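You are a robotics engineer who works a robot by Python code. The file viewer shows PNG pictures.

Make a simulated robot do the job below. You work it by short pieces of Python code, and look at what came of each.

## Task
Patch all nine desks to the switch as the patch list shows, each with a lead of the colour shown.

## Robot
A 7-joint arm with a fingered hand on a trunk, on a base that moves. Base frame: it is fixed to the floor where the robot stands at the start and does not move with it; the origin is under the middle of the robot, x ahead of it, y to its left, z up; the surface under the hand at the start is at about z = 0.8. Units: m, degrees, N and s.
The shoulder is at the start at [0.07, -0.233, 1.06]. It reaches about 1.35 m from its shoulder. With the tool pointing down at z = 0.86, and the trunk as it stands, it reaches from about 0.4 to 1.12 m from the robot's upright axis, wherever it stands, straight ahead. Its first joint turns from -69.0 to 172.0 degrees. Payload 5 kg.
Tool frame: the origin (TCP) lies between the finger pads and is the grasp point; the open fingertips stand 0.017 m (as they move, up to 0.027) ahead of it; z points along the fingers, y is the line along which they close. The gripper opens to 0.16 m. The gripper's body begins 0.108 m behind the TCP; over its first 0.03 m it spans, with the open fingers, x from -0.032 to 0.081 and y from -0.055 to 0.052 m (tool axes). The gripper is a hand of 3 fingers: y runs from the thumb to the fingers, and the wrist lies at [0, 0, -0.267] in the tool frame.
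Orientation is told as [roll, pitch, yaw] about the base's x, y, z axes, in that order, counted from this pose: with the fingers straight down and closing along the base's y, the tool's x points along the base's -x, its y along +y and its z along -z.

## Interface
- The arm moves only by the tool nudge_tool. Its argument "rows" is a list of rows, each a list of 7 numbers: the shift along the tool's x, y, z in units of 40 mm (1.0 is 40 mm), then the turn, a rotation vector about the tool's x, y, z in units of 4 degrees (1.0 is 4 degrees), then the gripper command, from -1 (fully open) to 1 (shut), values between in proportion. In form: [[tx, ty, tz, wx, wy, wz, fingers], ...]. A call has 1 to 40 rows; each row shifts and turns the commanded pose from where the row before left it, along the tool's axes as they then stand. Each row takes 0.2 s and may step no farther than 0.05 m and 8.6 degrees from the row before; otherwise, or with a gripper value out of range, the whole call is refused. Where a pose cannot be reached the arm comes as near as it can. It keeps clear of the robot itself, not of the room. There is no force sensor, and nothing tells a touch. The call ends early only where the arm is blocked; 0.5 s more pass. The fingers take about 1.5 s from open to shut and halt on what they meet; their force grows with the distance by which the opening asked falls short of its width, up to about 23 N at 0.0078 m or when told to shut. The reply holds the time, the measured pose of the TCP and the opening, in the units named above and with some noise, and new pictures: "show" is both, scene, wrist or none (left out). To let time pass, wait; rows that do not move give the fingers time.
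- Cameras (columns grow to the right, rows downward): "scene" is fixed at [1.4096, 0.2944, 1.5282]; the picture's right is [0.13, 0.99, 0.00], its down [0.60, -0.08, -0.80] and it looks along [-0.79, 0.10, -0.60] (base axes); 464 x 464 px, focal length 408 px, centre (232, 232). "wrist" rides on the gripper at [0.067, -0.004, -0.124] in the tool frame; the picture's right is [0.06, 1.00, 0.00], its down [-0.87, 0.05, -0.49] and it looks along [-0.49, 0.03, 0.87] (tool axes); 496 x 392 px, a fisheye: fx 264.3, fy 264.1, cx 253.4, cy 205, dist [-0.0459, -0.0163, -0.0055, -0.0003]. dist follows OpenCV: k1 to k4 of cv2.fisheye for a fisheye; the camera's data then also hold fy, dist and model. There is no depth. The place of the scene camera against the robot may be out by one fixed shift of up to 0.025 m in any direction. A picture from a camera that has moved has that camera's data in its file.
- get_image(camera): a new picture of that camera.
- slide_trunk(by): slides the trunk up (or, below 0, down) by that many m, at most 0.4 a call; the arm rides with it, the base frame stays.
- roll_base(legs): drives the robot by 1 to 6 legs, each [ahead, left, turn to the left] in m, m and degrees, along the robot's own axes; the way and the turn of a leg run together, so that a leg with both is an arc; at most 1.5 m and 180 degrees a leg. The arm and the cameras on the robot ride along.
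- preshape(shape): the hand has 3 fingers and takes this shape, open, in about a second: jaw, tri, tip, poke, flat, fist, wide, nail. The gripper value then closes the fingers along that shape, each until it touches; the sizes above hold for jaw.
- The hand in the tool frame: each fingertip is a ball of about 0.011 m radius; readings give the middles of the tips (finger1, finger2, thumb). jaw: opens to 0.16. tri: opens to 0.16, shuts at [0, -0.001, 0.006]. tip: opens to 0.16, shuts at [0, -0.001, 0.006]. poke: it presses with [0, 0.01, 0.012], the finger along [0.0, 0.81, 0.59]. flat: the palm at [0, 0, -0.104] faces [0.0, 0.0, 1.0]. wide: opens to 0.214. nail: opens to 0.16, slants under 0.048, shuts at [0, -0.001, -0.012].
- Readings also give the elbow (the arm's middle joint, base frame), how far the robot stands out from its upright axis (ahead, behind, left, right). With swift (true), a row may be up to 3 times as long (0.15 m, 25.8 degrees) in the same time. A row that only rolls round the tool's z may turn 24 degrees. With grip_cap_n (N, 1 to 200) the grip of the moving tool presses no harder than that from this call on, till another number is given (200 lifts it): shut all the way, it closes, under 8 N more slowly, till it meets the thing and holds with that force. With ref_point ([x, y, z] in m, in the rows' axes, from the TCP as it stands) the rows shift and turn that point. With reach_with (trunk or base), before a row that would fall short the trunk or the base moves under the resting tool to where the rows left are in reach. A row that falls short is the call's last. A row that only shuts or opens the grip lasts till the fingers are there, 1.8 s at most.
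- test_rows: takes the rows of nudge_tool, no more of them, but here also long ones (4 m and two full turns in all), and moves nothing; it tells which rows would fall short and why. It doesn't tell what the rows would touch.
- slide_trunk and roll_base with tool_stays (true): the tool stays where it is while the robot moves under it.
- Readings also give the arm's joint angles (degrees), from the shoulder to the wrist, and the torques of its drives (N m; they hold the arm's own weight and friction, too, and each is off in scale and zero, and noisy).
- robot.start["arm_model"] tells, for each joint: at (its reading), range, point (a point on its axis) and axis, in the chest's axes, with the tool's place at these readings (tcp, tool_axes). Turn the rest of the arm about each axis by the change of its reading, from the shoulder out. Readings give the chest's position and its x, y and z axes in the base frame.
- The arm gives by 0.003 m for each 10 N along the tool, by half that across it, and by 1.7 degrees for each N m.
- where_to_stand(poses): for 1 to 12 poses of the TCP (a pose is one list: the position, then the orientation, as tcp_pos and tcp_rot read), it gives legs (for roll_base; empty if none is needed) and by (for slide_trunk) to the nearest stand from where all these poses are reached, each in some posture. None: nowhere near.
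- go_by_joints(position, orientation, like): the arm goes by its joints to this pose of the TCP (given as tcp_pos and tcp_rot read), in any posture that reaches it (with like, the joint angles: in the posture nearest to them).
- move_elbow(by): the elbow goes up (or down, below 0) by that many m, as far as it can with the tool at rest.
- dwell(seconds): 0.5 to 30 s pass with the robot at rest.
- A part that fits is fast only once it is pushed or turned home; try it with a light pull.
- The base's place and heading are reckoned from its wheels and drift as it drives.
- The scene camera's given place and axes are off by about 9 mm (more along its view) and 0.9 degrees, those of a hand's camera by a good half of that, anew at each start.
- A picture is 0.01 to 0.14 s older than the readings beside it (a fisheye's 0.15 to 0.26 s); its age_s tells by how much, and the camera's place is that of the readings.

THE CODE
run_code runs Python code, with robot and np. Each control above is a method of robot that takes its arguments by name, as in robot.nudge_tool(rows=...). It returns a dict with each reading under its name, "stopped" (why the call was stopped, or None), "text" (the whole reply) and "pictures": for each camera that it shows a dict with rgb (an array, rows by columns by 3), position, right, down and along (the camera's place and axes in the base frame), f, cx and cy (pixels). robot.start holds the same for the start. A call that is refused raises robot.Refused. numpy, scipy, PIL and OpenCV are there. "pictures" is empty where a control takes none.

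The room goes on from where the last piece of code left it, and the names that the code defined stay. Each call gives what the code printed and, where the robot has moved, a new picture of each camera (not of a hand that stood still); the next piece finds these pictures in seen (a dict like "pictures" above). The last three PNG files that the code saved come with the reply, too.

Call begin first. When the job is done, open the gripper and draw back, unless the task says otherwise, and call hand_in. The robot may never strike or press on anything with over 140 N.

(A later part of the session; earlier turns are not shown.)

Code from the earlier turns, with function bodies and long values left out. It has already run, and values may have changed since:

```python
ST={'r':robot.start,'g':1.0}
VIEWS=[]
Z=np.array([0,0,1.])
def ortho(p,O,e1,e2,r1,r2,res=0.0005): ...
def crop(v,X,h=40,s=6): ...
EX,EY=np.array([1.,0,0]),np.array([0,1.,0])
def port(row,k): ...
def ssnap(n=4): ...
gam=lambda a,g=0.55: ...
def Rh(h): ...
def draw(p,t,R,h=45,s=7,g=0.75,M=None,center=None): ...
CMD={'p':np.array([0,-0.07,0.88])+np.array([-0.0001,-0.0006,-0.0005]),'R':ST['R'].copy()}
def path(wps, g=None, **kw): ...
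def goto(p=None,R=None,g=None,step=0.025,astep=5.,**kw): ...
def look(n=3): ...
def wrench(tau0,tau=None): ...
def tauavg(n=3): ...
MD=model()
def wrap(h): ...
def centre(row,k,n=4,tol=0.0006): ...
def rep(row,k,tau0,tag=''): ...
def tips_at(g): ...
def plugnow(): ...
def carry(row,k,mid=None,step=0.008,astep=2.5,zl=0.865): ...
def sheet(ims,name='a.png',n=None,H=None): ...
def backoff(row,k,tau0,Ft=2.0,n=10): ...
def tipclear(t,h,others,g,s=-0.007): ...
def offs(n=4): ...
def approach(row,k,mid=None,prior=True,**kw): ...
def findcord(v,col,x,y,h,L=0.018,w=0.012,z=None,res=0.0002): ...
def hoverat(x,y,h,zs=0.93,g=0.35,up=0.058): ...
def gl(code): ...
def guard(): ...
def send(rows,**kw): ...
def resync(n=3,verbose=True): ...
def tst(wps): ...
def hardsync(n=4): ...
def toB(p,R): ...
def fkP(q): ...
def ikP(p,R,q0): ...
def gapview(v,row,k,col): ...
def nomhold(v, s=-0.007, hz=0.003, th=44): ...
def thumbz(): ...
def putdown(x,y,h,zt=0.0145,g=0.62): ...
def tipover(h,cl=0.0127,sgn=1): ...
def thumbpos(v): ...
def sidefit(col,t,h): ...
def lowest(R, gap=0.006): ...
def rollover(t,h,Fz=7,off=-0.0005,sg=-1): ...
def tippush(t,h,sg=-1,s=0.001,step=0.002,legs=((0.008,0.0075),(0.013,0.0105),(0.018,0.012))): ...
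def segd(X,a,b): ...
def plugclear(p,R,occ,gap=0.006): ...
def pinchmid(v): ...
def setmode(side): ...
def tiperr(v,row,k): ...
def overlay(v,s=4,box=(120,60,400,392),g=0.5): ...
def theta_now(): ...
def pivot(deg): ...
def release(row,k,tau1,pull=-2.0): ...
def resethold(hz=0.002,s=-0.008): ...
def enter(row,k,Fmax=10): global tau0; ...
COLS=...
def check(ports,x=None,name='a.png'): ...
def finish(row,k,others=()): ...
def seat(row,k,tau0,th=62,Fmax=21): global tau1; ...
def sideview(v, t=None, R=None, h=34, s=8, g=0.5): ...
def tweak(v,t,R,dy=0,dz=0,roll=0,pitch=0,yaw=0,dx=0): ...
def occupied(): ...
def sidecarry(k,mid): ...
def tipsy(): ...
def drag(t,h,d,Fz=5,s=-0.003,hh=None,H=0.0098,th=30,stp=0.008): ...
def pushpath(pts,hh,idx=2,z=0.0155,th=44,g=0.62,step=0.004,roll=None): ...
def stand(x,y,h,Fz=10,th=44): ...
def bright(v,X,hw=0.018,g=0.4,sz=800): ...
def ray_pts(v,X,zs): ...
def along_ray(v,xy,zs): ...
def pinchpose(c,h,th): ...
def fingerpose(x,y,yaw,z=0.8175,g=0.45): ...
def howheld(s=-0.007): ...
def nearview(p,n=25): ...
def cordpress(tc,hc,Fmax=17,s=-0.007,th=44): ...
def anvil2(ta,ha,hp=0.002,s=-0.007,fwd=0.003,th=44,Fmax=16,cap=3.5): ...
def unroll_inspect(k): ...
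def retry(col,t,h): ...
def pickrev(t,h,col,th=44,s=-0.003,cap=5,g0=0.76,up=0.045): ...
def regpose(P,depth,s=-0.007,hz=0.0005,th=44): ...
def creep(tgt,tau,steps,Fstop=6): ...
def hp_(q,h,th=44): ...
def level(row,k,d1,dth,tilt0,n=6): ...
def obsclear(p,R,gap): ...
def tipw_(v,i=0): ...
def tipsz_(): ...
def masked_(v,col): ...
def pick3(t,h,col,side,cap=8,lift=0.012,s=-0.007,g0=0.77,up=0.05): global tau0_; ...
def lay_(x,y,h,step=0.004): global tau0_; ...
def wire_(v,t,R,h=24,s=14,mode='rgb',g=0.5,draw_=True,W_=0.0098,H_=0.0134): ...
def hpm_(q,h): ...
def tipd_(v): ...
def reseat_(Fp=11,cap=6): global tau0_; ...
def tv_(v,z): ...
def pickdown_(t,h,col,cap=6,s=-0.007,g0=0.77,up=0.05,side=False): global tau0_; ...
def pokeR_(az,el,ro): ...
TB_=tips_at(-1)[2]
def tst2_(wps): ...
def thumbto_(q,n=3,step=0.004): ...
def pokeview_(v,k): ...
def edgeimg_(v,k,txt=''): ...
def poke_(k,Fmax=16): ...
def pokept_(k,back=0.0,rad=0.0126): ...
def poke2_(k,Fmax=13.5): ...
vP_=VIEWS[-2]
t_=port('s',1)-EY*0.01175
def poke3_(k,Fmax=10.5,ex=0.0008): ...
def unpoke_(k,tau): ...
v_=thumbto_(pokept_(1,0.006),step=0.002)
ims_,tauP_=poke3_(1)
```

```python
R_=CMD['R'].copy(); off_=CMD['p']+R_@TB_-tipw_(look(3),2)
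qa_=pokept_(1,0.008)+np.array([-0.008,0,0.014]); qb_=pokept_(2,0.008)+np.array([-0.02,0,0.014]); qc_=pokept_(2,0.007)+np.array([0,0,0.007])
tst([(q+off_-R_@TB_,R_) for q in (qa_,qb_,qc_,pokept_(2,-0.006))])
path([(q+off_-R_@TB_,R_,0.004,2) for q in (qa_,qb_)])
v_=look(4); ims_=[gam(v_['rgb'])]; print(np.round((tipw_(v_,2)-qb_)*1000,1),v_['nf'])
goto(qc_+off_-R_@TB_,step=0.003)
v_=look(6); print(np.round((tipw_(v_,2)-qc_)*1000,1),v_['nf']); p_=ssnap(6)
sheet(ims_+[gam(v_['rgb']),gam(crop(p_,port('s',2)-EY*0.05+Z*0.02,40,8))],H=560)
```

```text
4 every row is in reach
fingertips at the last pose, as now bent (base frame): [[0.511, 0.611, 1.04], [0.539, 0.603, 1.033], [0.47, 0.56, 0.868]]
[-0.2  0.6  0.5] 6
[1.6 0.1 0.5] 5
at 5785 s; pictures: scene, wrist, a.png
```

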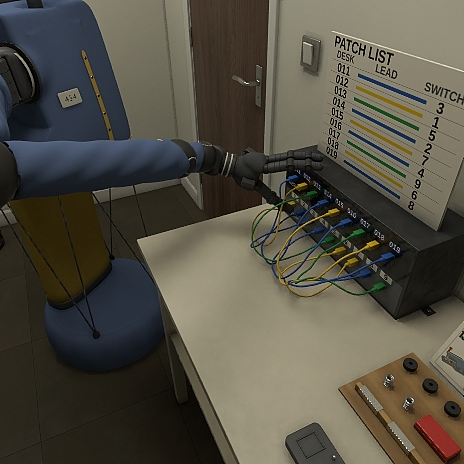

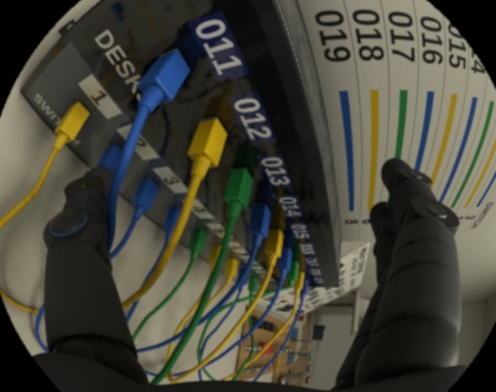

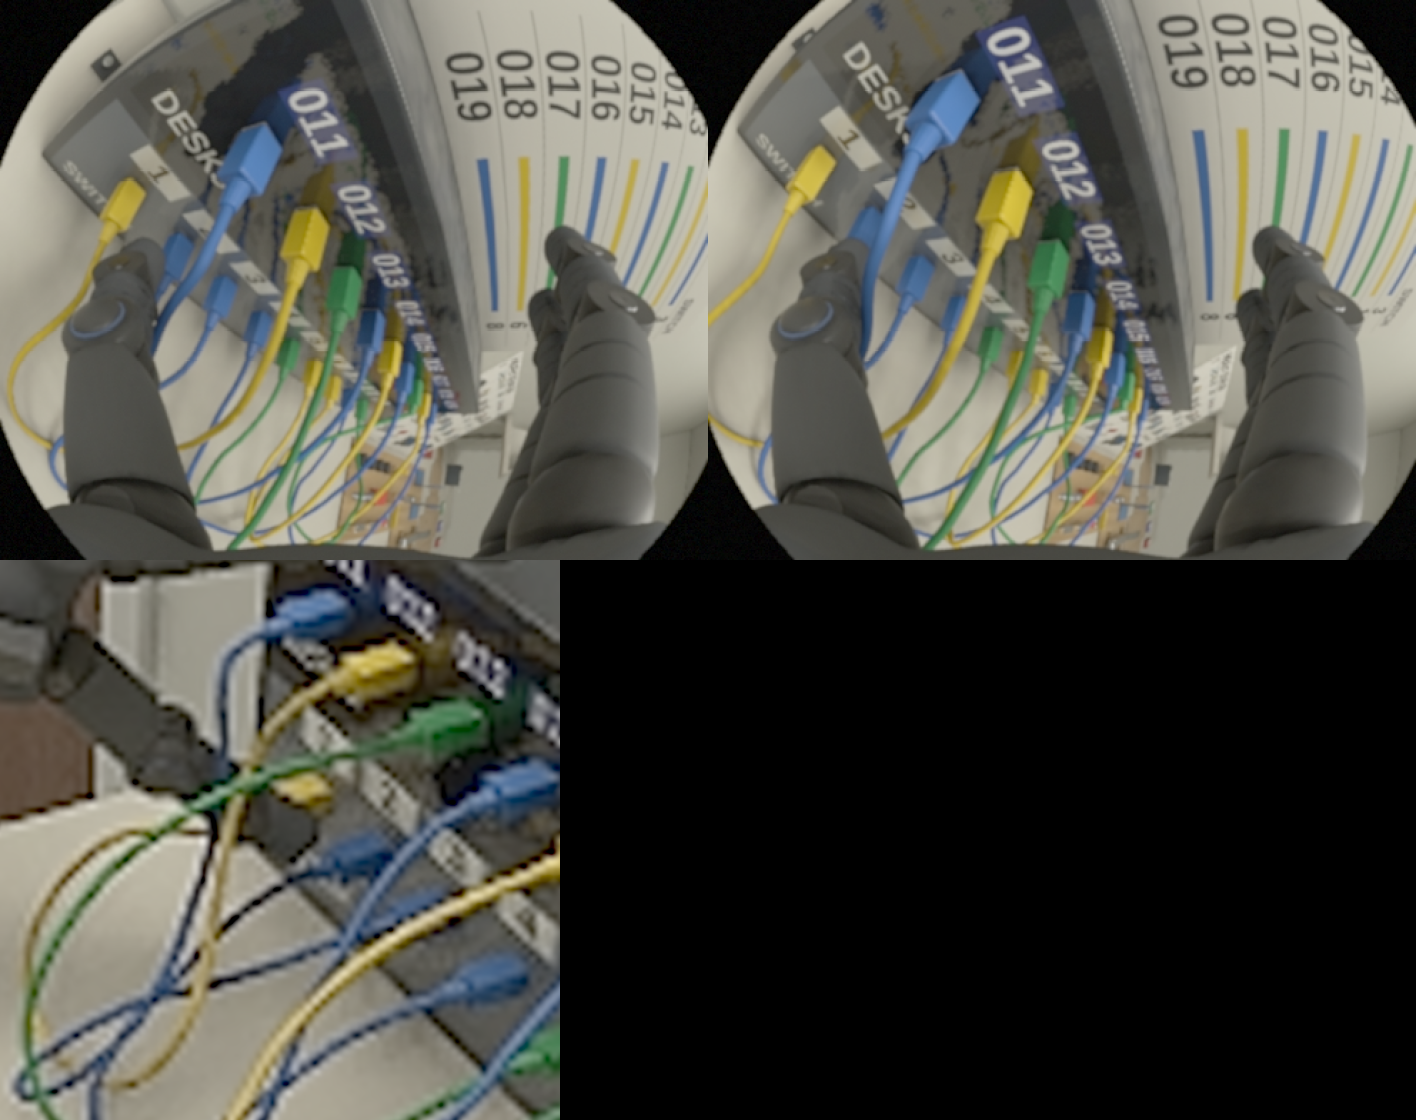

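```python
v_=thumbto_(pokept_(2,0.006),step=0.002)
ims_,tauP_=poke3_(2,Fmax=10)
ims_.append(unpoke_(2,tauP_))
sheet(ims_,H=540)
```

```text
thumb err [-0.5 -0.1 -0.2] nf 6
(-0.5 -6.1 -0.2|-0 -0 0) (-0.1 -3.8 0.6|0 0 -0) (0.3 -2.7 0.4|-0 -0 -0) (0.5 -3.4 -0.4|0 0 0) (-0.9 -2.8 -0.1|0 1 1) (-0.2 -0.8 0.4|1 4 -0) (-1.1 -1.7 0.1|1 4 -0) (-0.7 -1.0 0.9|3 5 0) (0.1 -0.3 0.2|3 7 -0) (1.3 -0.4 0.2|4 6 1) (1.0 -1.1 -0.9|6 9 -2) (0.9 0.6 -0.5|5 10 -1)
nf 6
(0.6 -0.0 -0.7|6 11 -0) (0.9 0.1 0.5|5 8 -1) (-0.1 0.2 -0.0|5 8 -1) (-0.9 0.2 -0.8|4 6 -1) (-1.2 1.1 -0.4|2 5 0) (-1.6 0.1 0.7|2 6 0) (-1.8 0.5 -0.5|1 2 1)
s 1 gap 1.1 rms 0.24; s 2 gap 1.6 rms 0.30; s 3 gap 0.8 rms 0.25; s 4 gap 0.7 rms 0.40;
at 5835 s; pictures: scene, wrist, a.png
```

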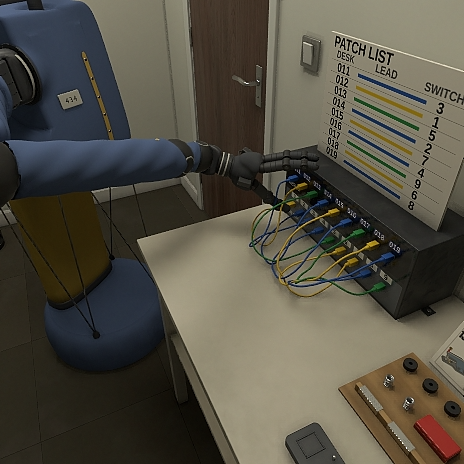

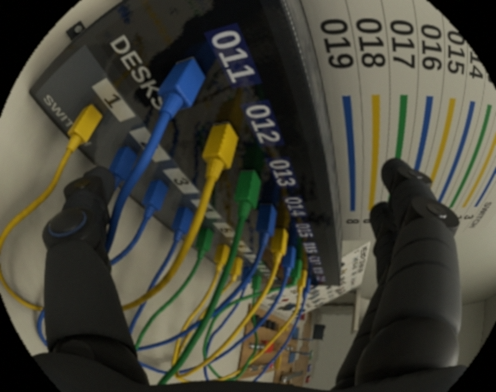

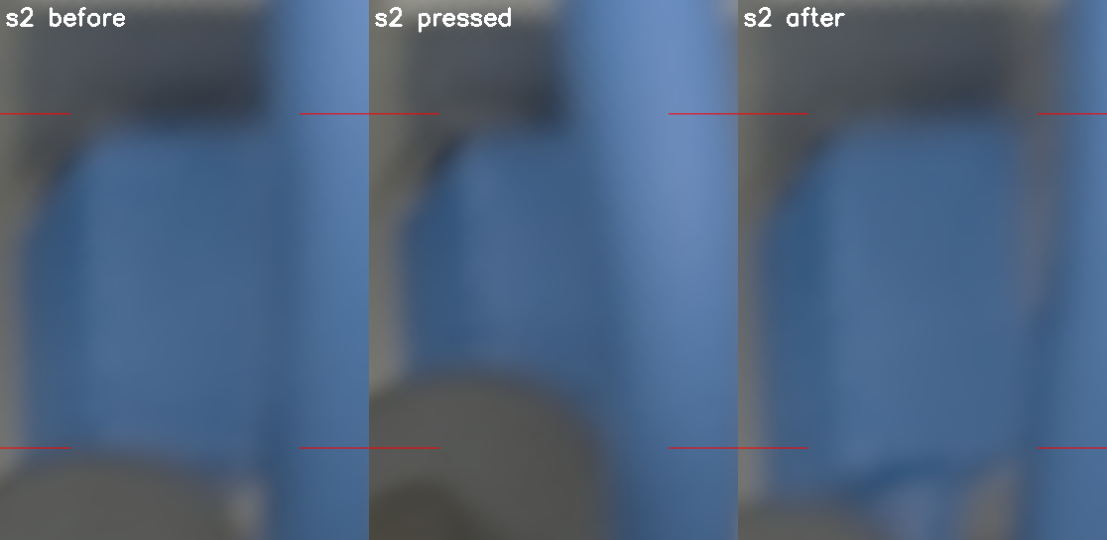

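```python
def poke4_(k,Fmax=15,ex=0.003,ez=0.0):
    tau=tauavg(3); v=look(10); ims=[edgeimg_(v,k,'before')]; log=[]; q=pokept_(k)
    for i in range(24):
        v=look(3); e=tipw_(v,2)-q; F=wrench(tau,tauavg(2)); log.append('(%.1f %.1f %.1f|%.0f %.0f %.0f)'%(*(e*1000),*F))
        if F[1]>Fmax or np.linalg.norm(F)>19 or e[1]>0.003: break
        if F[1]<2: d=EY*0.0011-np.clip(0.35*(e-[ex,0,ez])*[1,0,1],-0.0005,0.0005)
        else: d=EY*0.0011+np.array([np.clip(0.0002*(0.28*F[1]-F[0]),-0.0004,0.0005),0,np.clip(0.0002*(-0.1*F[1]-F[2]),-0.0004,0.0004)])
        goto(CMD['p']+d,step=0.0007)
    print(' '.join(log)); v=look(12); ims.append(edgeimg_(v,k,'pressed')); print('nf',v['nf'])
    return ims,tau
v_=thumbto_(pokept_(2,0.006)+np.array([0.003,0,0.0005]),step=0.002)
ims_,tauP_=poke4_(2)
sheet(ims_,H=540)
```

```text
thumb err [-0.7  0.3  0.2] nf 6
(2.3 -5.7 0.7|-0 1 0) (2.6 -5.8 -0.4|1 2 -0) (2.7 -5.5 -0.2|1 3 -0) (3.0 -1.9 -1.2|2 2 -1) (2.2 -2.9 -0.7|1 3 -1) (2.3 -2.5 -1.1|1 4 -1) (2.1 -2.5 -1.1|1 5 -0) (2.0 -1.8 -0.8|1 6 0) (2.2 -0.6 -1.6|2 8 0) (2.3 -1.7 -0.7|2 8 -0) (1.4 -1.7 -1.6|2 9 -0) (1.5 -0.0 -2.3|3 11 -2) (1.5 -0.1 -2.2|4 12 -2) (0.6 -0.1 -2.0|4 13 -2) (0.5 -0.2 -3.2|4 13 -2) (0.4 -0.1 -1.2|4 15 -1) (0.7 0.1 -2.6|5 17 -2)
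nf 6
at 5879 s; pictures: scene, wrist, a.png
```

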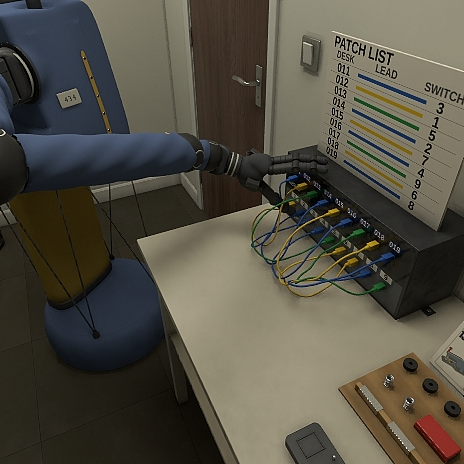

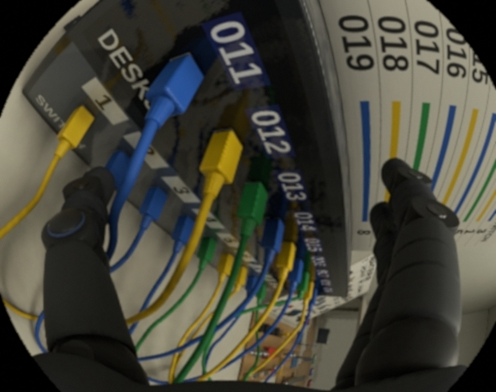

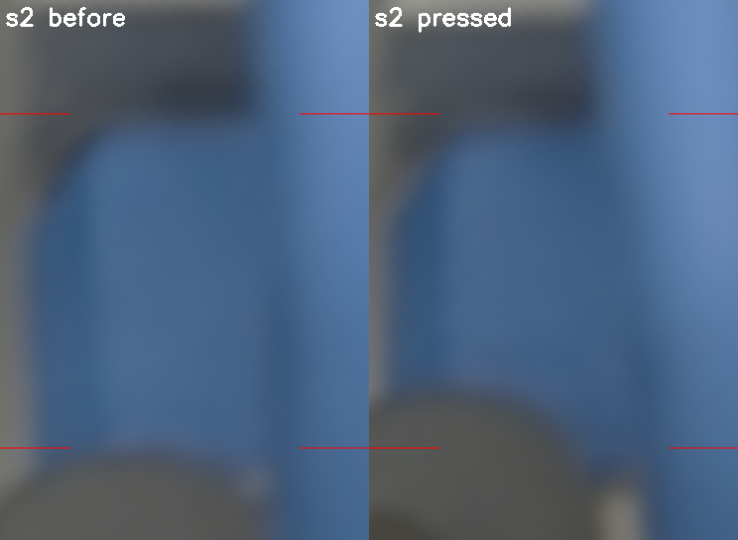

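```python
log_=[]; q_=pokept_(2)
for i in range(7):
    v_=look(3); e_=tipw_(v_,2)-q_; F_=wrench(tauP_,tauavg(2)); log_.append('(%.1f %.1f %.1f|%.0f %.0f %.0f)'%(*(e_*1000),*F_))
    if F_[1]>21.5 or np.linalg.norm(F_)>25 or e_[1]>0.003: break
    goto(CMD['p']+EY*0.0011+np.array([np.clip(0.0002*(0.28*F_[1]-F_[0]),-0.0004,0.0005),0,np.clip(0.0002*(-0.1*F_[1]-F_[2]),-0.0004,0.0004)]),step=0.0007)
print(' '.join(log_)); v_=look(12); ims_.append(edgeimg_(v_,2,'22 N')); print(v_['nf'])
sheet(ims_,H=540)
```

```text
(0.5 0.2 -2.9|5 16 -1) (-1.2 -0.7 0.1|4 23 2)
5
at 5883 s; pictures: scene, wrist, a.png
```

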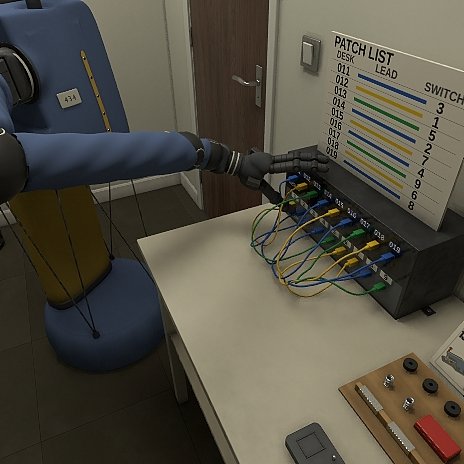

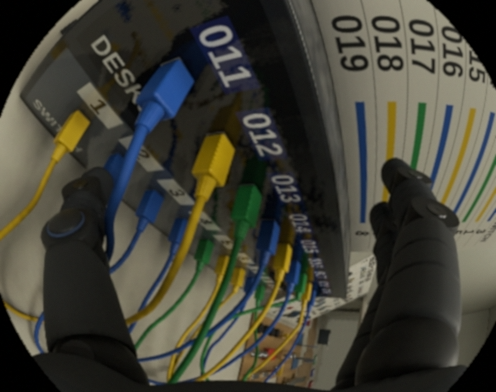

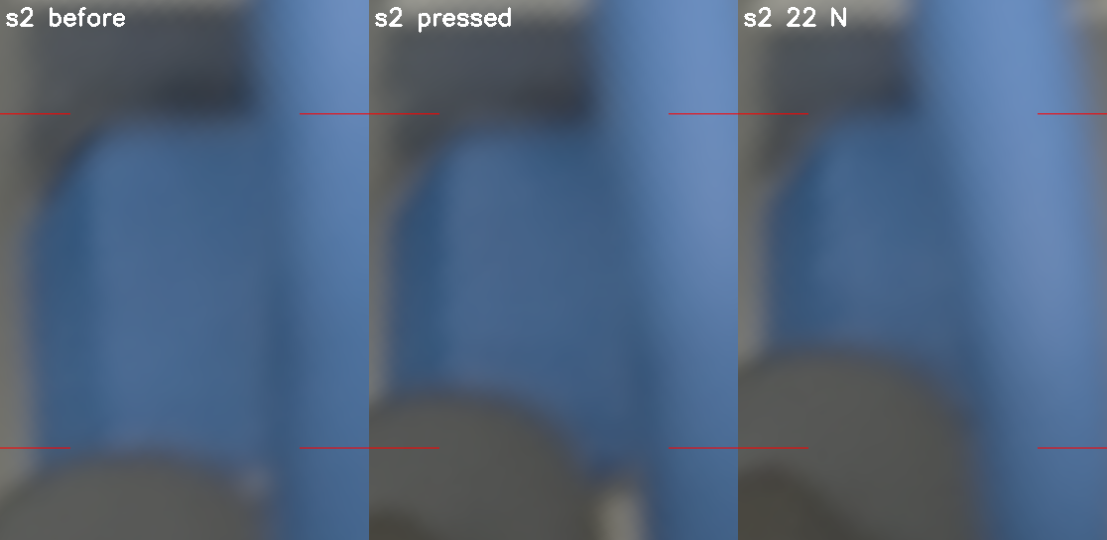

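```python
log_=[]
for i in range(24):
    F_=wrench(tauP_,tauavg(2)); v_=look(2); e_=tipw_(v_,2)-q_; log_.append('(%.1f %.1f %.1f|%.0f %.0f %.0f)'%(*(e_*1000),*F_))
    if np.linalg.norm(F_)<2.2 or e_[1]<-0.005: break
    d_=-F_*np.array([1.5,1,1.0]); goto(CMD['p']+0.0013*d_/np.linalg.norm(d_),step=0.0007)
print(' '.join(log_))
goto(CMD['p']+np.array([-0.004,-0.001,0.003]),step=0.001); goto(CMD['p']+np.array([-0.004,-0.010,0.004]),step=0.003)
v_=look(16); print(v_['nf'])
for j in (1,2,3,4): gapview(v_,'s',j,COLS[('s',j)])
sheet([ims_[0],edgeimg_(v_,2,'after'),edgeimg_(v_,1,'now'),edgeimg_(v_,3,'now')],H=540)
```

```text
(0.7 10.4 6.0|4 23 4) (0.3 11.8 3.5|3 0 -9) (-5.8 6.9 -3.9|2 1 -9) (-1.8 9.8 -0.5|5 2 4) (-2.0 9.4 -0.6|5 2 3) (-2.2 10.3 -0.8|3 2 2) (-3.4 10.5 -0.2|3 2 1) (-4.1 10.2 0.0|1 1 2)
6
s 1 gap 1.1 rms 0.22; s 2 gap 1.5 rms 0.32; s 3 gap 0.7 rms 0.24; s 4 gap 0.5 rms 0.26;
at 5905 s; pictures: scene, wrist, a.png
```

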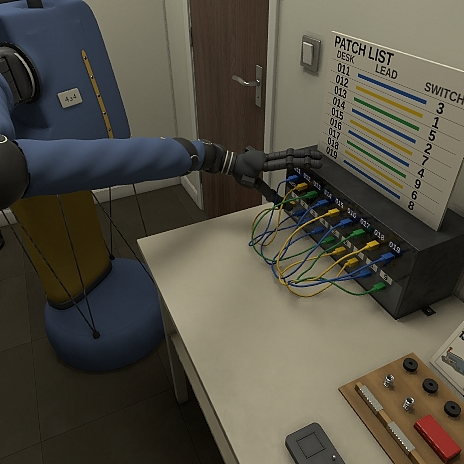

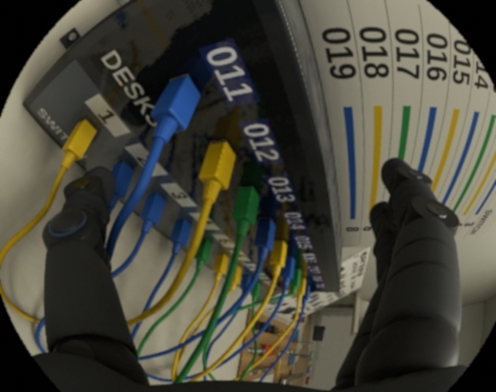

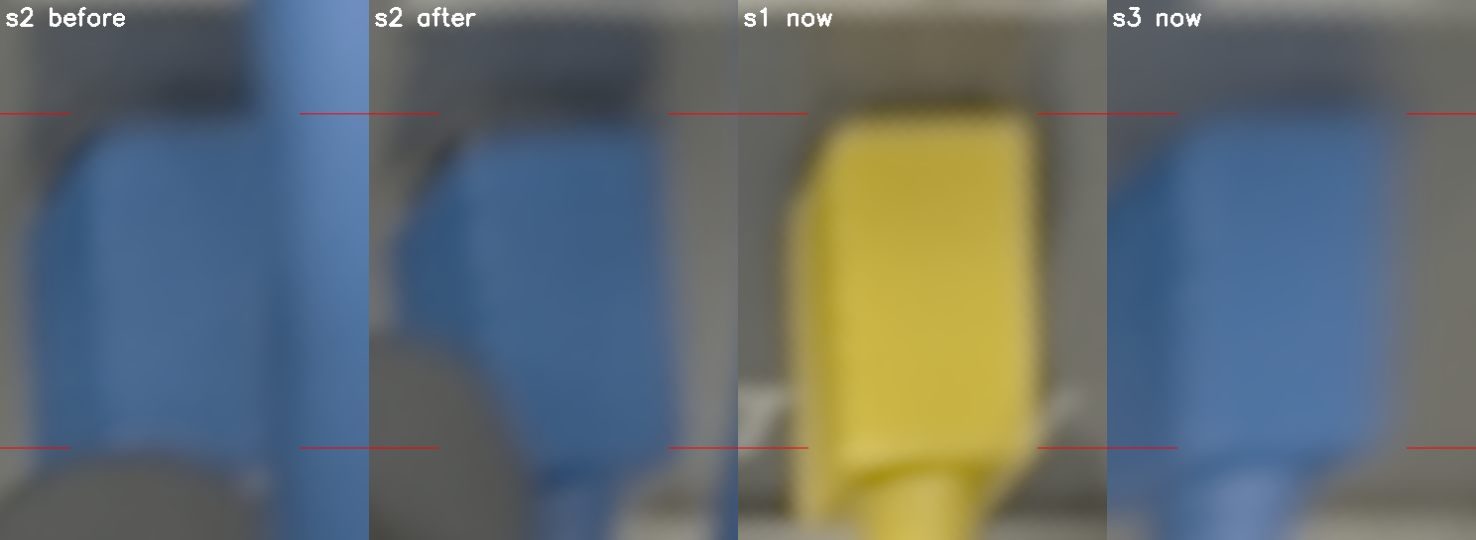

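```python
goto(CMD['p']+np.array([0,-0.010,0]),step=0.003); resync(2)
v_=thumbto_(pokept_(2,0.008)+np.array([0.0025,0,-0.001]),step=0.002)
ims_,tauP_=poke4_(2,Fmax=11.5,ex=0.0025,ez=-0.001)
p0_=CMD['p'].copy(); log_=[]
for d_ in [(0.0015,0,0),(0,0,0),(0,0,-0.0015),(-0.001,0,-0.001),(0,0.0007,0.0008),(0.0015,0.0007,0),(0,0.0007,-0.0015),(-0.0008,0.0007,0),(0,0.0007,0)]:
    goto(p0_+np.array(d_),step=0.001)
    F_=wrench(tauP_,tauavg(2)); v_=look(3); e_=tipw_(v_,2)-q_; log_.append('(%.1f %.1f %.1f|%.0f %.0f %.0f)'%(*(e_*1000),*F_))
    if e_[1]>0.003 or np.linalg.norm(F_)>19: break
print(' '.join(log_)); v_=look(14); ims_.append(edgeimg_(v_,2,'wiggled')); print(v_['nf'])
sheet(ims_,H=540)
```

```text
resync [1.5 2.4 1.7] [ 0.03 -0.14 -0.02]
thumb err [ 0.1 -0.2 -0.1] nf 6
(2.7 -8.6 -2.1|-0 -1 0) (1.5 -7.9 -0.1|-0 -0 1) (1.0 -7.3 -0.4|-0 -0 0) (1.6 -5.4 -0.7|1 1 0) (1.7 -4.4 -2.0|1 0 -0) (2.6 -3.5 -2.5|2 2 1) (2.5 -3.5 -1.0|1 2 1) (1.9 -2.4 -1.0|1 3 1) (2.6 -2.1 -0.7|2 5 0) (1.4 -2.5 -0.5|2 5 0) (1.9 -1.3 -2.4|3 6 0) (1.5 -1.1 -3.0|3 7 -0) (1.4 -0.6 -2.8|2 8 1) (1.3 -0.8 -2.2|4 11 -0) (0.4 -1.1 -1.7|4 11 -1) (0.4 -0.7 -2.4|5 11 -1) (-0.5 -0.3 -3.2|4 12 -0)
nf 6
(-0.1 -0.0 -3.0|7 12 -1) (-0.7 0.3 -3.8|6 13 -1) (0.7 0.4 -3.4|7 13 -2) (-1.2 0.7 -5.6|6 13 -2) (-0.3 0.7 -2.4|7 13 -1) (-0.1 0.6 -2.9|8 12 -1) (-0.6 0.7 -2.7|7 12 -1) (-0.8 0.5 -2.1|6 11 -1) (-0.6 0.7 -3.6|7 11 -1)
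6
at 5973 s; pictures: scene, wrist, a.png
```

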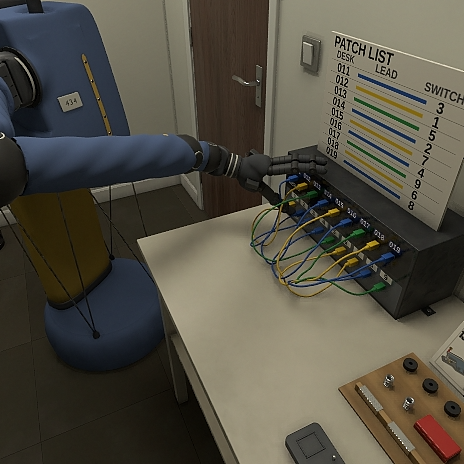

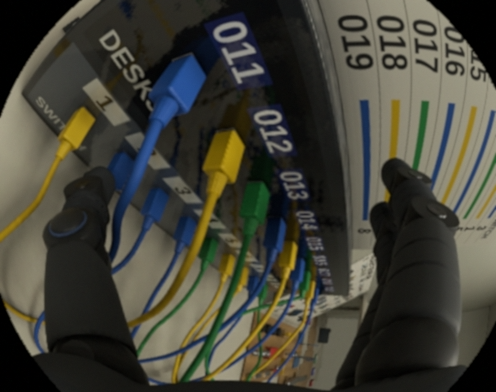

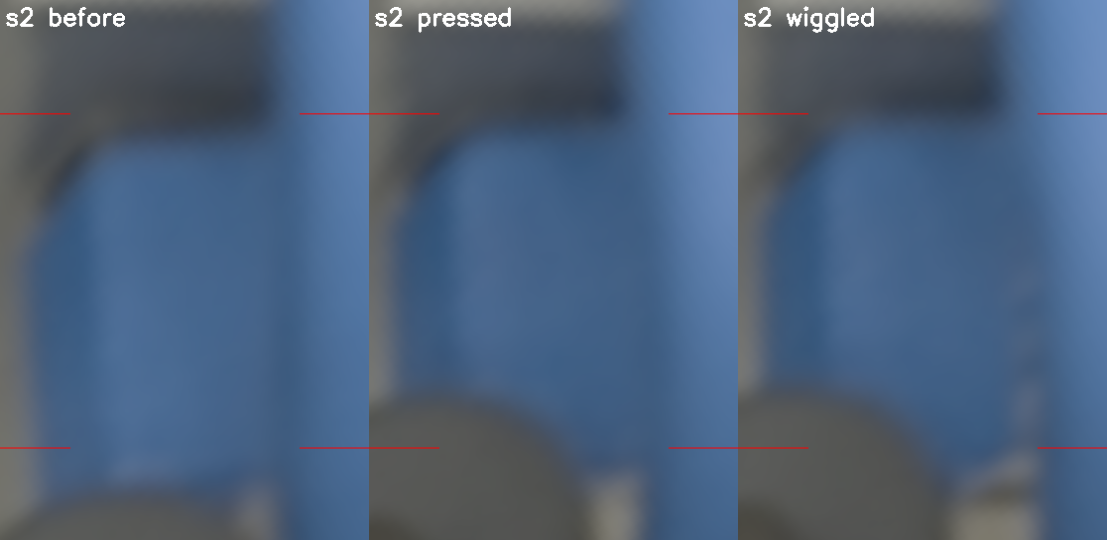

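```python
log_=[]
for i in range(20):
    F_=wrench(tauP_,tauavg(2)); v_=look(2); e_=tipw_(v_,2)-q_; log_.append('(%.1f %.1f %.1f|%.0f %.0f %.0f)'%(*(e_*1000),*F_))
    if np.linalg.norm(F_)<2.2 or e_[1]<-0.004: break
    d_=-F_*np.array([1.2,1,1.0]); goto(CMD['p']+0.0013*d_/np.linalg.norm(d_),step=0.0007)
print(' '.join(log_))
goto(CMD['p']+np.array([-0.005,-0.001,0.005]),step=0.001)
v_=look(3); print(np.round((tipw_(v_,2)-q_)*1000,1),np.round(wrench(tauP_,tauavg(2)),1))
goto(CMD['p']+np.array([-0.004,-0.008,0.008]),step=0.002)
v_=look(16); print(v_['nf'],np.round((tipw_(v_,2)-q_)*1000,1))
for j in (1,2,3,4): gapview(v_,'s',j,COLS[('s',j)])
sheet([ims_[2],edgeimg_(v_,2,'after'),edgeimg_(v_,1,'now'),edgeimg_(v_,3,'now')],H=540)
```

```text
(0.0 1.5 -3.2|8 11 -1) (-0.3 1.7 -3.2|6 10 -0) (-0.4 2.0 -2.3|5 10 1) (-1.1 1.7 -2.5|4 9 1) (-1.8 1.1 -2.5|5 9 1) (-3.0 -0.4 -2.9|2 5 -0) (-3.3 1.2 -2.3|2 4 1) (-3.0 0.1 -2.8|1 1 0)
[-7.2  1.2  2.1] [0.3 0.6 0.3]
6 [-12.5  -7.7  10.1]
s 1 gap 1.1 rms 0.23; s 2 gap 0.6 rms 0.21; s 3 gap 0.8 rms 0.24; s 4 gap 0.8 rms 0.33;
at 5996 s; pictures: scene, wrist, a.png
```

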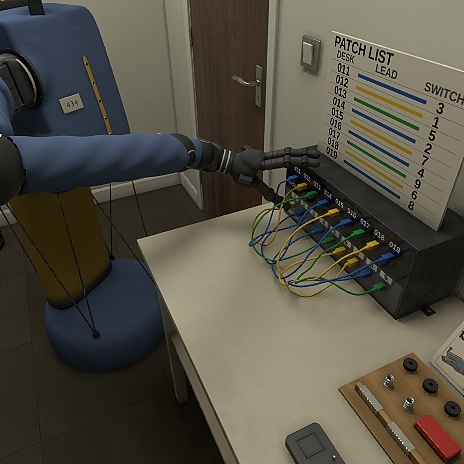

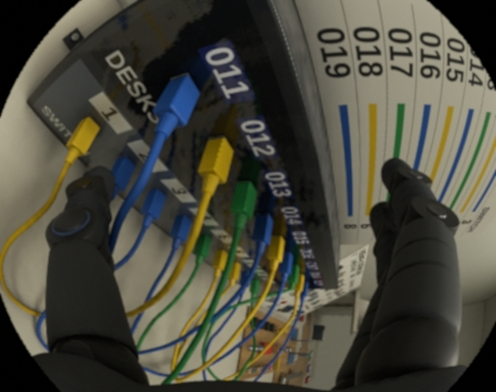

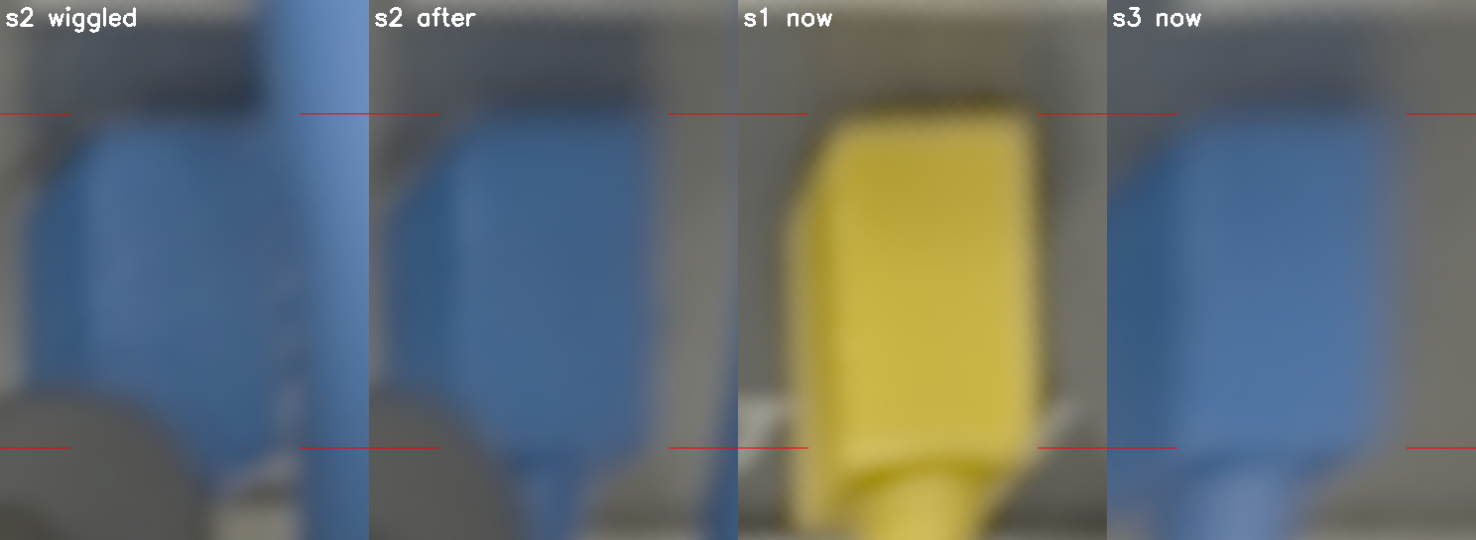

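```python
R_=CMD['R'].copy(); off_=CMD['p']+R_@TB_-tipw_(look(3),2)
path([(q+off_-R_@TB_,R_,0.003,2) for q in (pokept_(2,0.010)+np.array([-0.02,0,0.016]),pokept_(1,0.012)+np.array([-0.008,0,0.016]))])
resync(2)
v_=look(16); print(v_['nf'])
for j in (1,2,3,4): gapview(v_,'s',j,COLS[('s',j)])
print()
v_=thumbto_(pokept_(1,0.008)+np.array([0.0025,0,-0.001]),step=0.002)
ims_,tauP_=poke4_(1,Fmax=11.5,ex=0.0025,ez=-0.001)
def wiggle_(k,tau):
    p0=CMD['p'].copy(); log=[]; q=pokept_(k)
    for d in [(0.0015,0,0),(0,0,0),(0,0,-0.0015),(-0.001,0,-0.001),(0,0.0007,0.0008),(0.0015,0.0007,0),(0,0.0007,-0.0015),(-0.0008,0.0007,0),(0,0.0007,0)]:
        goto(p0+np.array(d),step=0.001)
        F=wrench(tau,tauavg(2)); v=look(3); e=tipw_(v,2)-q; log.append('(%.1f %.1f %.1f|%.0f %.0f %.0f)'%(*(e*1000),*F))
        if e[1]>0.0035 or np.linalg.norm(F)>19: break
    print(' '.join(log)); v=look(14); print(v['nf']); return edgeimg_(v,k,'wiggled')
ims_.append(wiggle_(1,tauP_))
sheet(ims_,H=540)
```

```text
resync [-1.1 -0.3 -2.8] [-0.08  0.05  0.12]
6
s 1 gap 0.9 rms 0.17; s 2 gap 0.7 rms 0.25; s 3 gap 0.5 rms 0.38; s 4 gap 0.4 rms 0.26; 
thumb err [0.6 1.5 1.6] nf 6
(2.9 -8.7 1.3|-1 -1 -0) (2.3 -6.0 0.1|-0 0 -0) (1.9 -5.3 -0.3|0 -0 -0) (3.0 -4.3 -0.1|0 0 -0) (2.8 -3.5 -0.6|0 0 -1) (2.4 -2.4 -1.7|1 1 -1) (3.3 -3.1 -1.0|1 2 -0) (3.0 -3.2 -1.3|1 3 -0) (2.8 -2.7 -1.0|1 3 -1) (3.0 -1.5 -1.2|2 5 -1) (2.0 -0.7 -0.7|1 6 -0) (2.0 -0.2 -0.9|2 8 -1) (1.7 -0.8 -1.2|4 9 -1) (1.9 -0.8 -1.3|4 10 -1) (1.8 0.0 -0.5|4 11 0) (0.6 -0.3 -1.5|4 12 -2)
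nf 6
(0.9 -0.5 -1.4|5 11 -1) (0.3 0.1 -1.5|5 14 -0) (0.6 0.5 -3.7|6 11 -3) (-0.8 0.5 -3.4|4 12 -2) (-0.5 -0.3 -1.2|5 12 -1) (0.4 -0.0 -1.9|6 14 -1) (-0.3 0.1 -1.3|5 12 -2) (-0.7 -0.0 -2.6|4 11 -2) (1.1 0.3 -2.4|6 11 -1)
6
at 6064 s; pictures: scene, wrist, a.png
```

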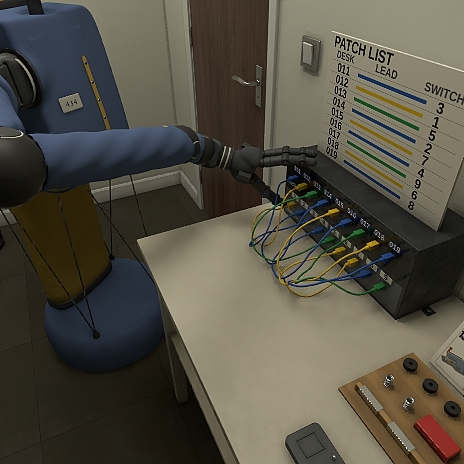

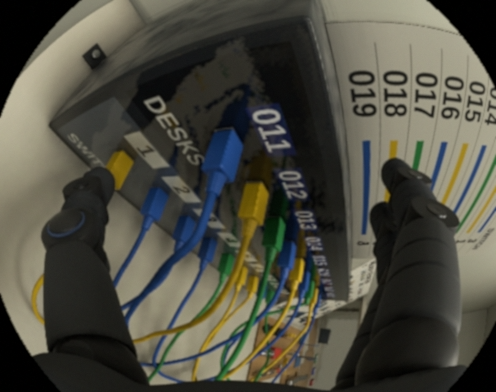

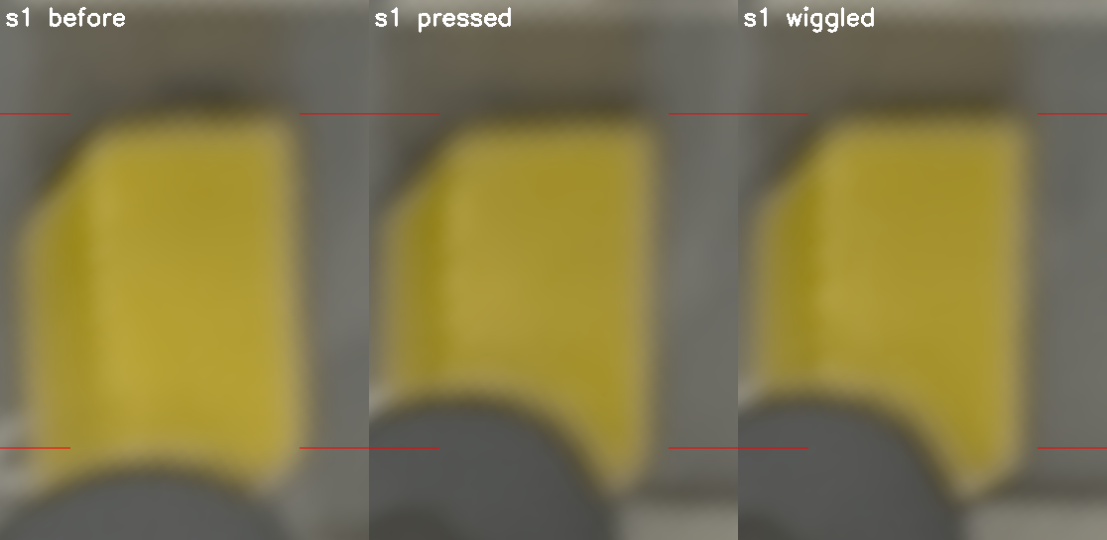

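```python
from scipy.ndimage import gaussian_filter1d as _gf
def edges_(v,row,k,xs=(-0.003,0.004),side=1):
    res=0.0001; im=ortho(v,port(row,k)+Z*0.0049,EX,EY,(-0.012,0.012),(-0.03,0.008),res).astype(float)
    col=COLS[(row,k)]; ch={'Y':(im[...,0]+im[...,1])/2,'B':im[...,2],'G':im[...,1]}[col]
    X=lambda x:int((x+0.012)/res); Y=lambda y:int((0.008-y)/res)
    p=_gf(ch[:,X(xs[0]):X(xs[1])].mean(1),3); g=np.gradient(p); a,b=Y(0.002),Y(-0.004); i=a+g[a:b].argmax()
    w=np.clip(g[i-10:i+11]-0.5*g[i],0,None); fr=-(0.008-res*(np.arange(i-10,i+11)@w/w.sum()))*1000
    out=[]
    for y0,y1 in((-0.003,-0.008),(-0.015,-0.02)):
        p=_gf(ch[Y(y0):Y(y1)].mean(0),3); g=-side*np.gradient(p); a,b=sorted((X(side*0.004),X(side*0.0105))); i=a+g[a:b].argmax()
        w=np.clip(g[i-10:i+11]-0.5*g[i],0,None); out.append(np.arange(i-10,i+11)@w/w.sum()*res*1000)
    return fr,np.degrees((out[1]-out[0])/12)
q_=pokept_(1); log_=[]
def rep_():
    F=wrench(tauP_,tauavg(3)); v=look(8); e=tipw_(v,2)-q_; fr,yw=edges_(v,'s',1)
    print('e',np.round(e*1000,1),'F',np.round(F),'front %.2f yaw %.1f'%(fr,yw),v['nf']); return F,e,v
F_,e_,v_=rep_()
for i in range(5):
    goto(CMD['p']+np.array([0.0009,0.0003,0.0002]),step=0.0007); robot.dwell(seconds=2); F_,e_,v_=rep_()
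    if F_[0]>8.5 or e_[1]>0.003: break
ims_.append(edgeimg_(v_,1,'more side')); sheet(ims_,H=540)
```

```text
e [-0.2  0.4 -2.6] F [ 6. 11. -1.] front 0.71 yaw -1.4 5
e [-1.5  1.9 -0.1] F [ 6. 16.  3.] front -0.05 yaw 0.1 5
e [-0.4  1.5  0.4] F [ 6. 17.  4.] front -0.13 yaw 0.8 5
e [1.3 8.8 3.7] F [  8.   0. -10.] front 2.62 yaw -9.1 4
at 6080 s; pictures: scene, wrist, a.png
```

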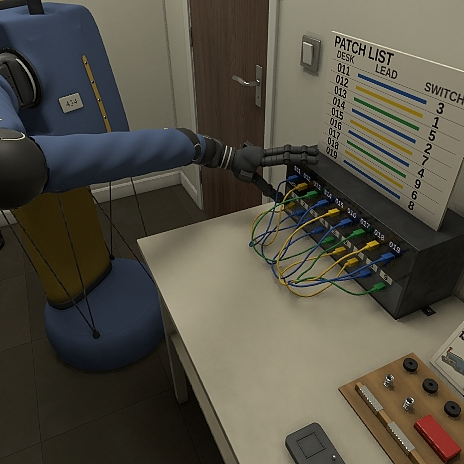

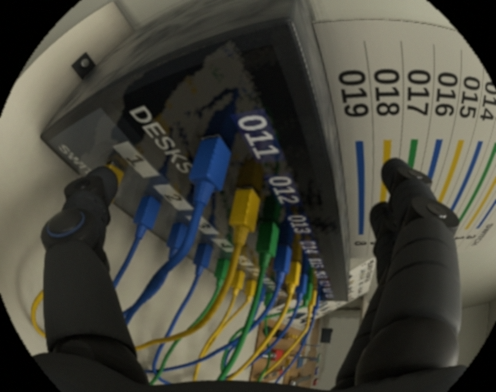

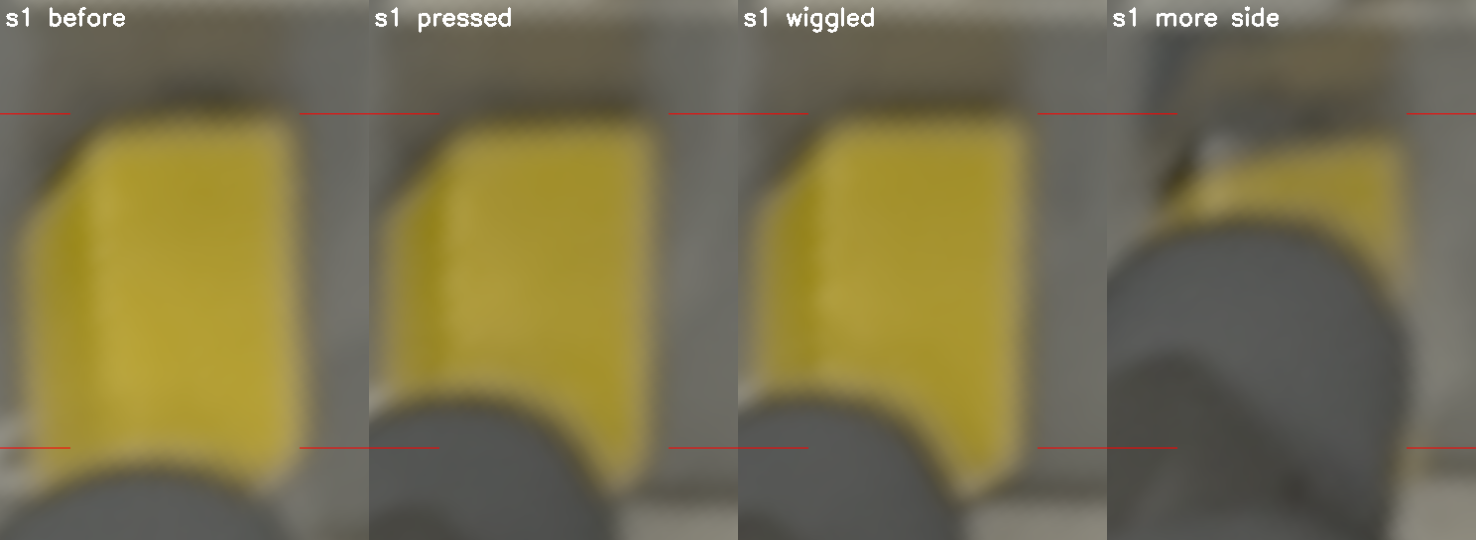

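```python
log_=[]
for i in range(16):
    F_=wrench(tauP_,tauavg(2)); v_=look(2); e_=tipw_(v_,2)-q_; log_.append('(%.1f %.1f %.1f|%.0f %.0f %.0f)'%(*(e_*1000),*F_))
    if np.linalg.norm(F_)<2.5 and i>2: break
    goto(CMD['p']+np.array([-0.0011,0,0.0011]),step=0.0008)
print(' '.join(log_))
goto(CMD['p']+np.array([-0.005,-0.001,0.005]),step=0.0015)
v_=look(3); print(np.round((tipw_(v_,2)-q_)*1000,1),np.round(wrench(tauP_,tauavg(2)),1))
goto(CMD['p']+np.array([-0.002,-0.022,0.002]),step=0.003); resync(2)
v_=look(16); print(v_['nf'],np.round((tipw_(v_,2)-q_)*1000,1),edges_(v_,'s',1),edges_(v_,'s',2))
for j in (1,2,3,4): gapview(v_,'s',j,COLS[('s',j)])
sheet([edgeimg_(v_,1,'now'),edgeimg_(v_,2,'now')],H=540)
```

```text
(2.0 9.0 2.6|7 1 -11) (1.3 9.1 3.2|4 1 -9) (1.0 9.3 3.6|2 0 -7) (0.5 9.5 3.7|1 0 -5) (0.3 9.4 3.8|1 0 -3) (-1.2 10.8 4.3|1 -1 -1)
[-5.9 10.6 10.2] [-0.5 -1.2  0.8]
resync [1.1 0.  1.9] [ 0.  0. -0.]
6 [ -7.9 -10.3  11.8] (np.float64(2.227254696997168), np.float64(3.4118303578125384)) (np.float64(0.22917888134645592), np.float64(0.3344391610846794))
s 1 gap 2.7 rms 0.16; s 2 gap 0.7 rms 0.24; s 3 gap 1.1 rms 0.38; s 4 gap 0.5 rms 0.25;
at 6099 s; pictures: scene, wrist, a.png
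```

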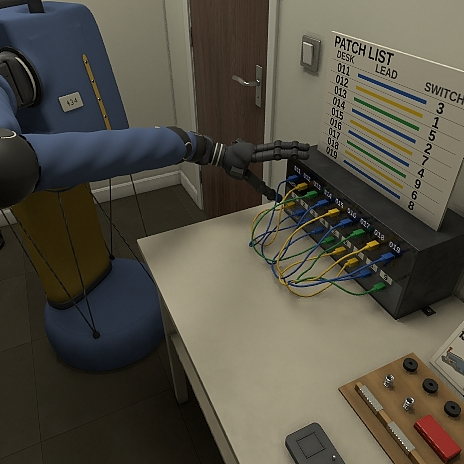

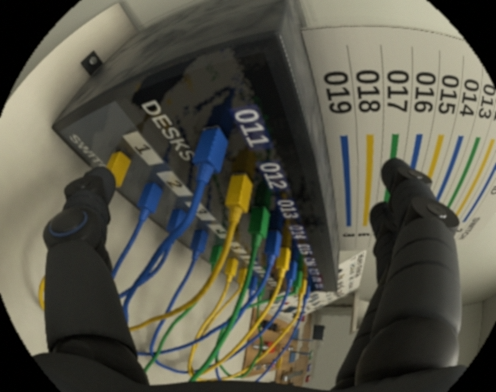

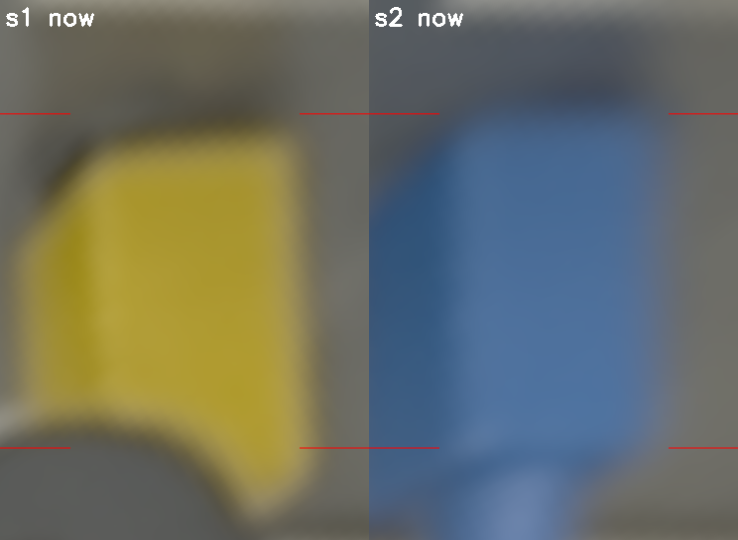

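```python
def poke5_(k,Fmax=14.5,ex=0.002,ez=-0.0015,tol=0.25):
    tau=tauavg(3); q=pokept_(k); home=0
    for i in range(30):
        v=look(5); e=tipw_(v,2)-q; F=wrench(tau,tauavg(2)); fr,yw=edges_(v,'s',k)
        print('(%.1f %.1f %.1f|%.0f %.0f %.0f| %.2f %.1f)'%(*(e*1000),*F,fr,yw),end=' ')
        if F[1]>Fmax or np.linalg.norm(F)>18 or e[1]>0.003 or (fr<tol and F[1]>9): break
        if F[1]<2: d=EY*0.0011-np.clip(0.35*(e-[ex,0,ez])*[1,0,1],-0.0005,0.0005)
        else: d=EY*0.001+np.array([np.clip(0.00025*(0.40*F[1]-F[0]),-0.0004,0.0005),0,np.clip(0.00025*(0.06*F[1]-F[2]),-0.0004,0.0004)])
        goto(CMD['p']+d,step=0.0007)
    print(); return tau,v
v_=thumbto_(pokept_(1,0.009)+np.array([0.002,0,-0.0015]),step=0.002)
tauP_,v_=poke5_(1)
sheet([edgeimg_(v_,1,'pressed')],H=540)
```

```text
thumb err [ 0.3 -0.6 -0. ] nf 6
(2.3 -9.6 -1.5|-0 -1 0| 2.24 3.2) (2.2 -9.6 -1.5|-0 -0 -0| 2.23 3.1) (2.3 -8.3 -0.9|0 0 -0| 2.24 3.1) (2.5 -7.0 -1.3|0 0 -0| 2.20 2.9) (2.2 -7.4 -0.3|1 1 -1| 2.24 3.1) (2.3 -5.4 -0.2|0 -0 -0| 2.24 3.3) (2.0 -4.4 -0.5|1 1 -1| 2.23 3.3) (2.5 -3.9 -1.8|1 1 -1| 2.24 3.4) (1.6 -4.5 -3.4|1 2 0| 2.29 2.7) (1.9 -3.6 -2.7|1 2 -0| 2.23 3.5) (0.8 -3.1 -1.7|1 4 -0| 2.12 3.0) (1.0 -2.3 -0.9|2 4 1| 1.81 3.6) (0.7 -0.8 -1.2|2 7 0| 1.44 4.0) (0.7 -0.9 -0.9|2 6 0| 1.48 3.8) (0.3 -1.1 -2.6|3 7 1| 1.51 3.8) (1.3 -1.2 -1.9|4 8 0| 1.44 3.5) (0.9 -0.6 -2.4|5 10 0| 0.76 4.2) (1.1 0.0 -1.6|5 11 0| 0.64 4.6) (0.3 0.5 -2.3|5 10 1| 0.65 4.8) (-0.2 0.9 -2.3|4 11 1| 0.53 3.3) (-0.3 1.0 -2.9|6 11 -0| 0.55 3.1) (0.1 0.7 -3.2|7 12 1| 0.51 2.6) (-2.1 2.1 -1.5|7 13 1| -0.06 0.7)
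at 6153 s; pictures: scene, wrist, a.png
```

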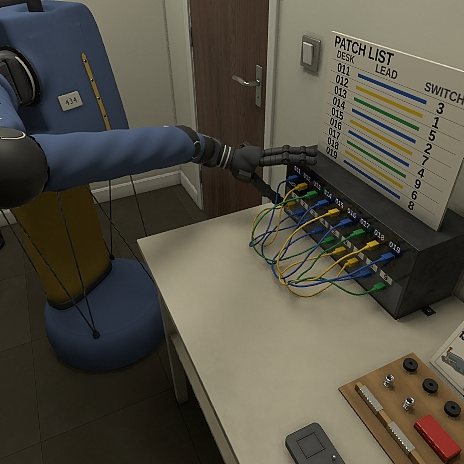

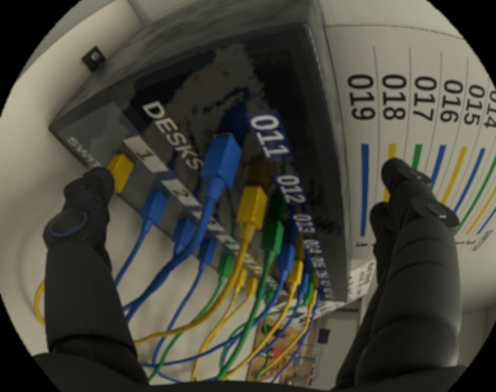

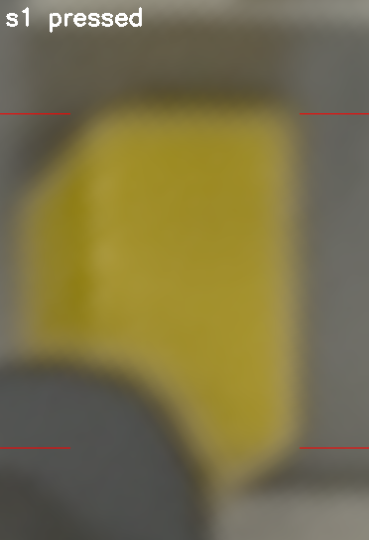

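```python
goto(CMD['p']+np.array([-0.0008,-0.002,0]),step=0.001)
for i in range(16):
    F_=wrench(tauP_,tauavg(2)); v_=look(4); e_=tipw_(v_,2)-q_; print('(%.1f %.1f %.1f|%.0f %.0f %.0f| %.2f %.1f)'%(*(e_*1000),*F_,*edges_(v_,'s',1)),end=' ')
    if np.linalg.norm(F_)<2.2 or e_[1]<-0.004: break
    d_=-F_*np.array([1.1,1,1.0]); goto(CMD['p']+0.0015*d_/np.linalg.norm(d_),step=0.0008)
print()
goto(CMD['p']+np.array([-0.006,-0.002,0.004]),step=0.001)
goto(CMD['p']+np.array([-0.005,-0.012,0.006]),step=0.003)
v_=look(16); print(v_['nf'],np.round((tipw_(v_,2)-q_)*1000,1))
for j in (1,2,3,4): gapview(v_,'s',j,COLS[('s',j)]); print(np.round(edges_(v_,'s',j),2))
sheet([edgeimg_(v_,j,'now') for j in (1,2,3,4)],H=540)
```

```text
(-1.3 1.8 -2.8|8 11 0| 0.11 0.1) (-2.5 0.8 -2.1|6 9 1| 0.08 0.6) (-3.8 3.4 -2.2|4 8 2| 0.04 0.2) (-4.3 3.3 -2.7|3 5 1| 0.02 0.5) (-4.2 3.8 -2.5|4 4 0| 0.03 0.5) (-4.5 3.7 -2.1|3 4 1| 0.03 0.4) (-5.4 3.6 -1.7|1 1 1| -0.02 0.3) 
6 [-14.4 -10.    8.8]
s 1 gap 0.5 rms 0.15; [-0.07  0.25]
s 2 gap 0.8 rms 0.24; [0.39 0.39]
s 3 gap 0.8 rms 0.35; [ 0.52 -8.95]
s 4 gap 1.0 rms 0.36; [ 0.88 -4.96]
at 6173 s; pictures: scene, wrist, a.png
```

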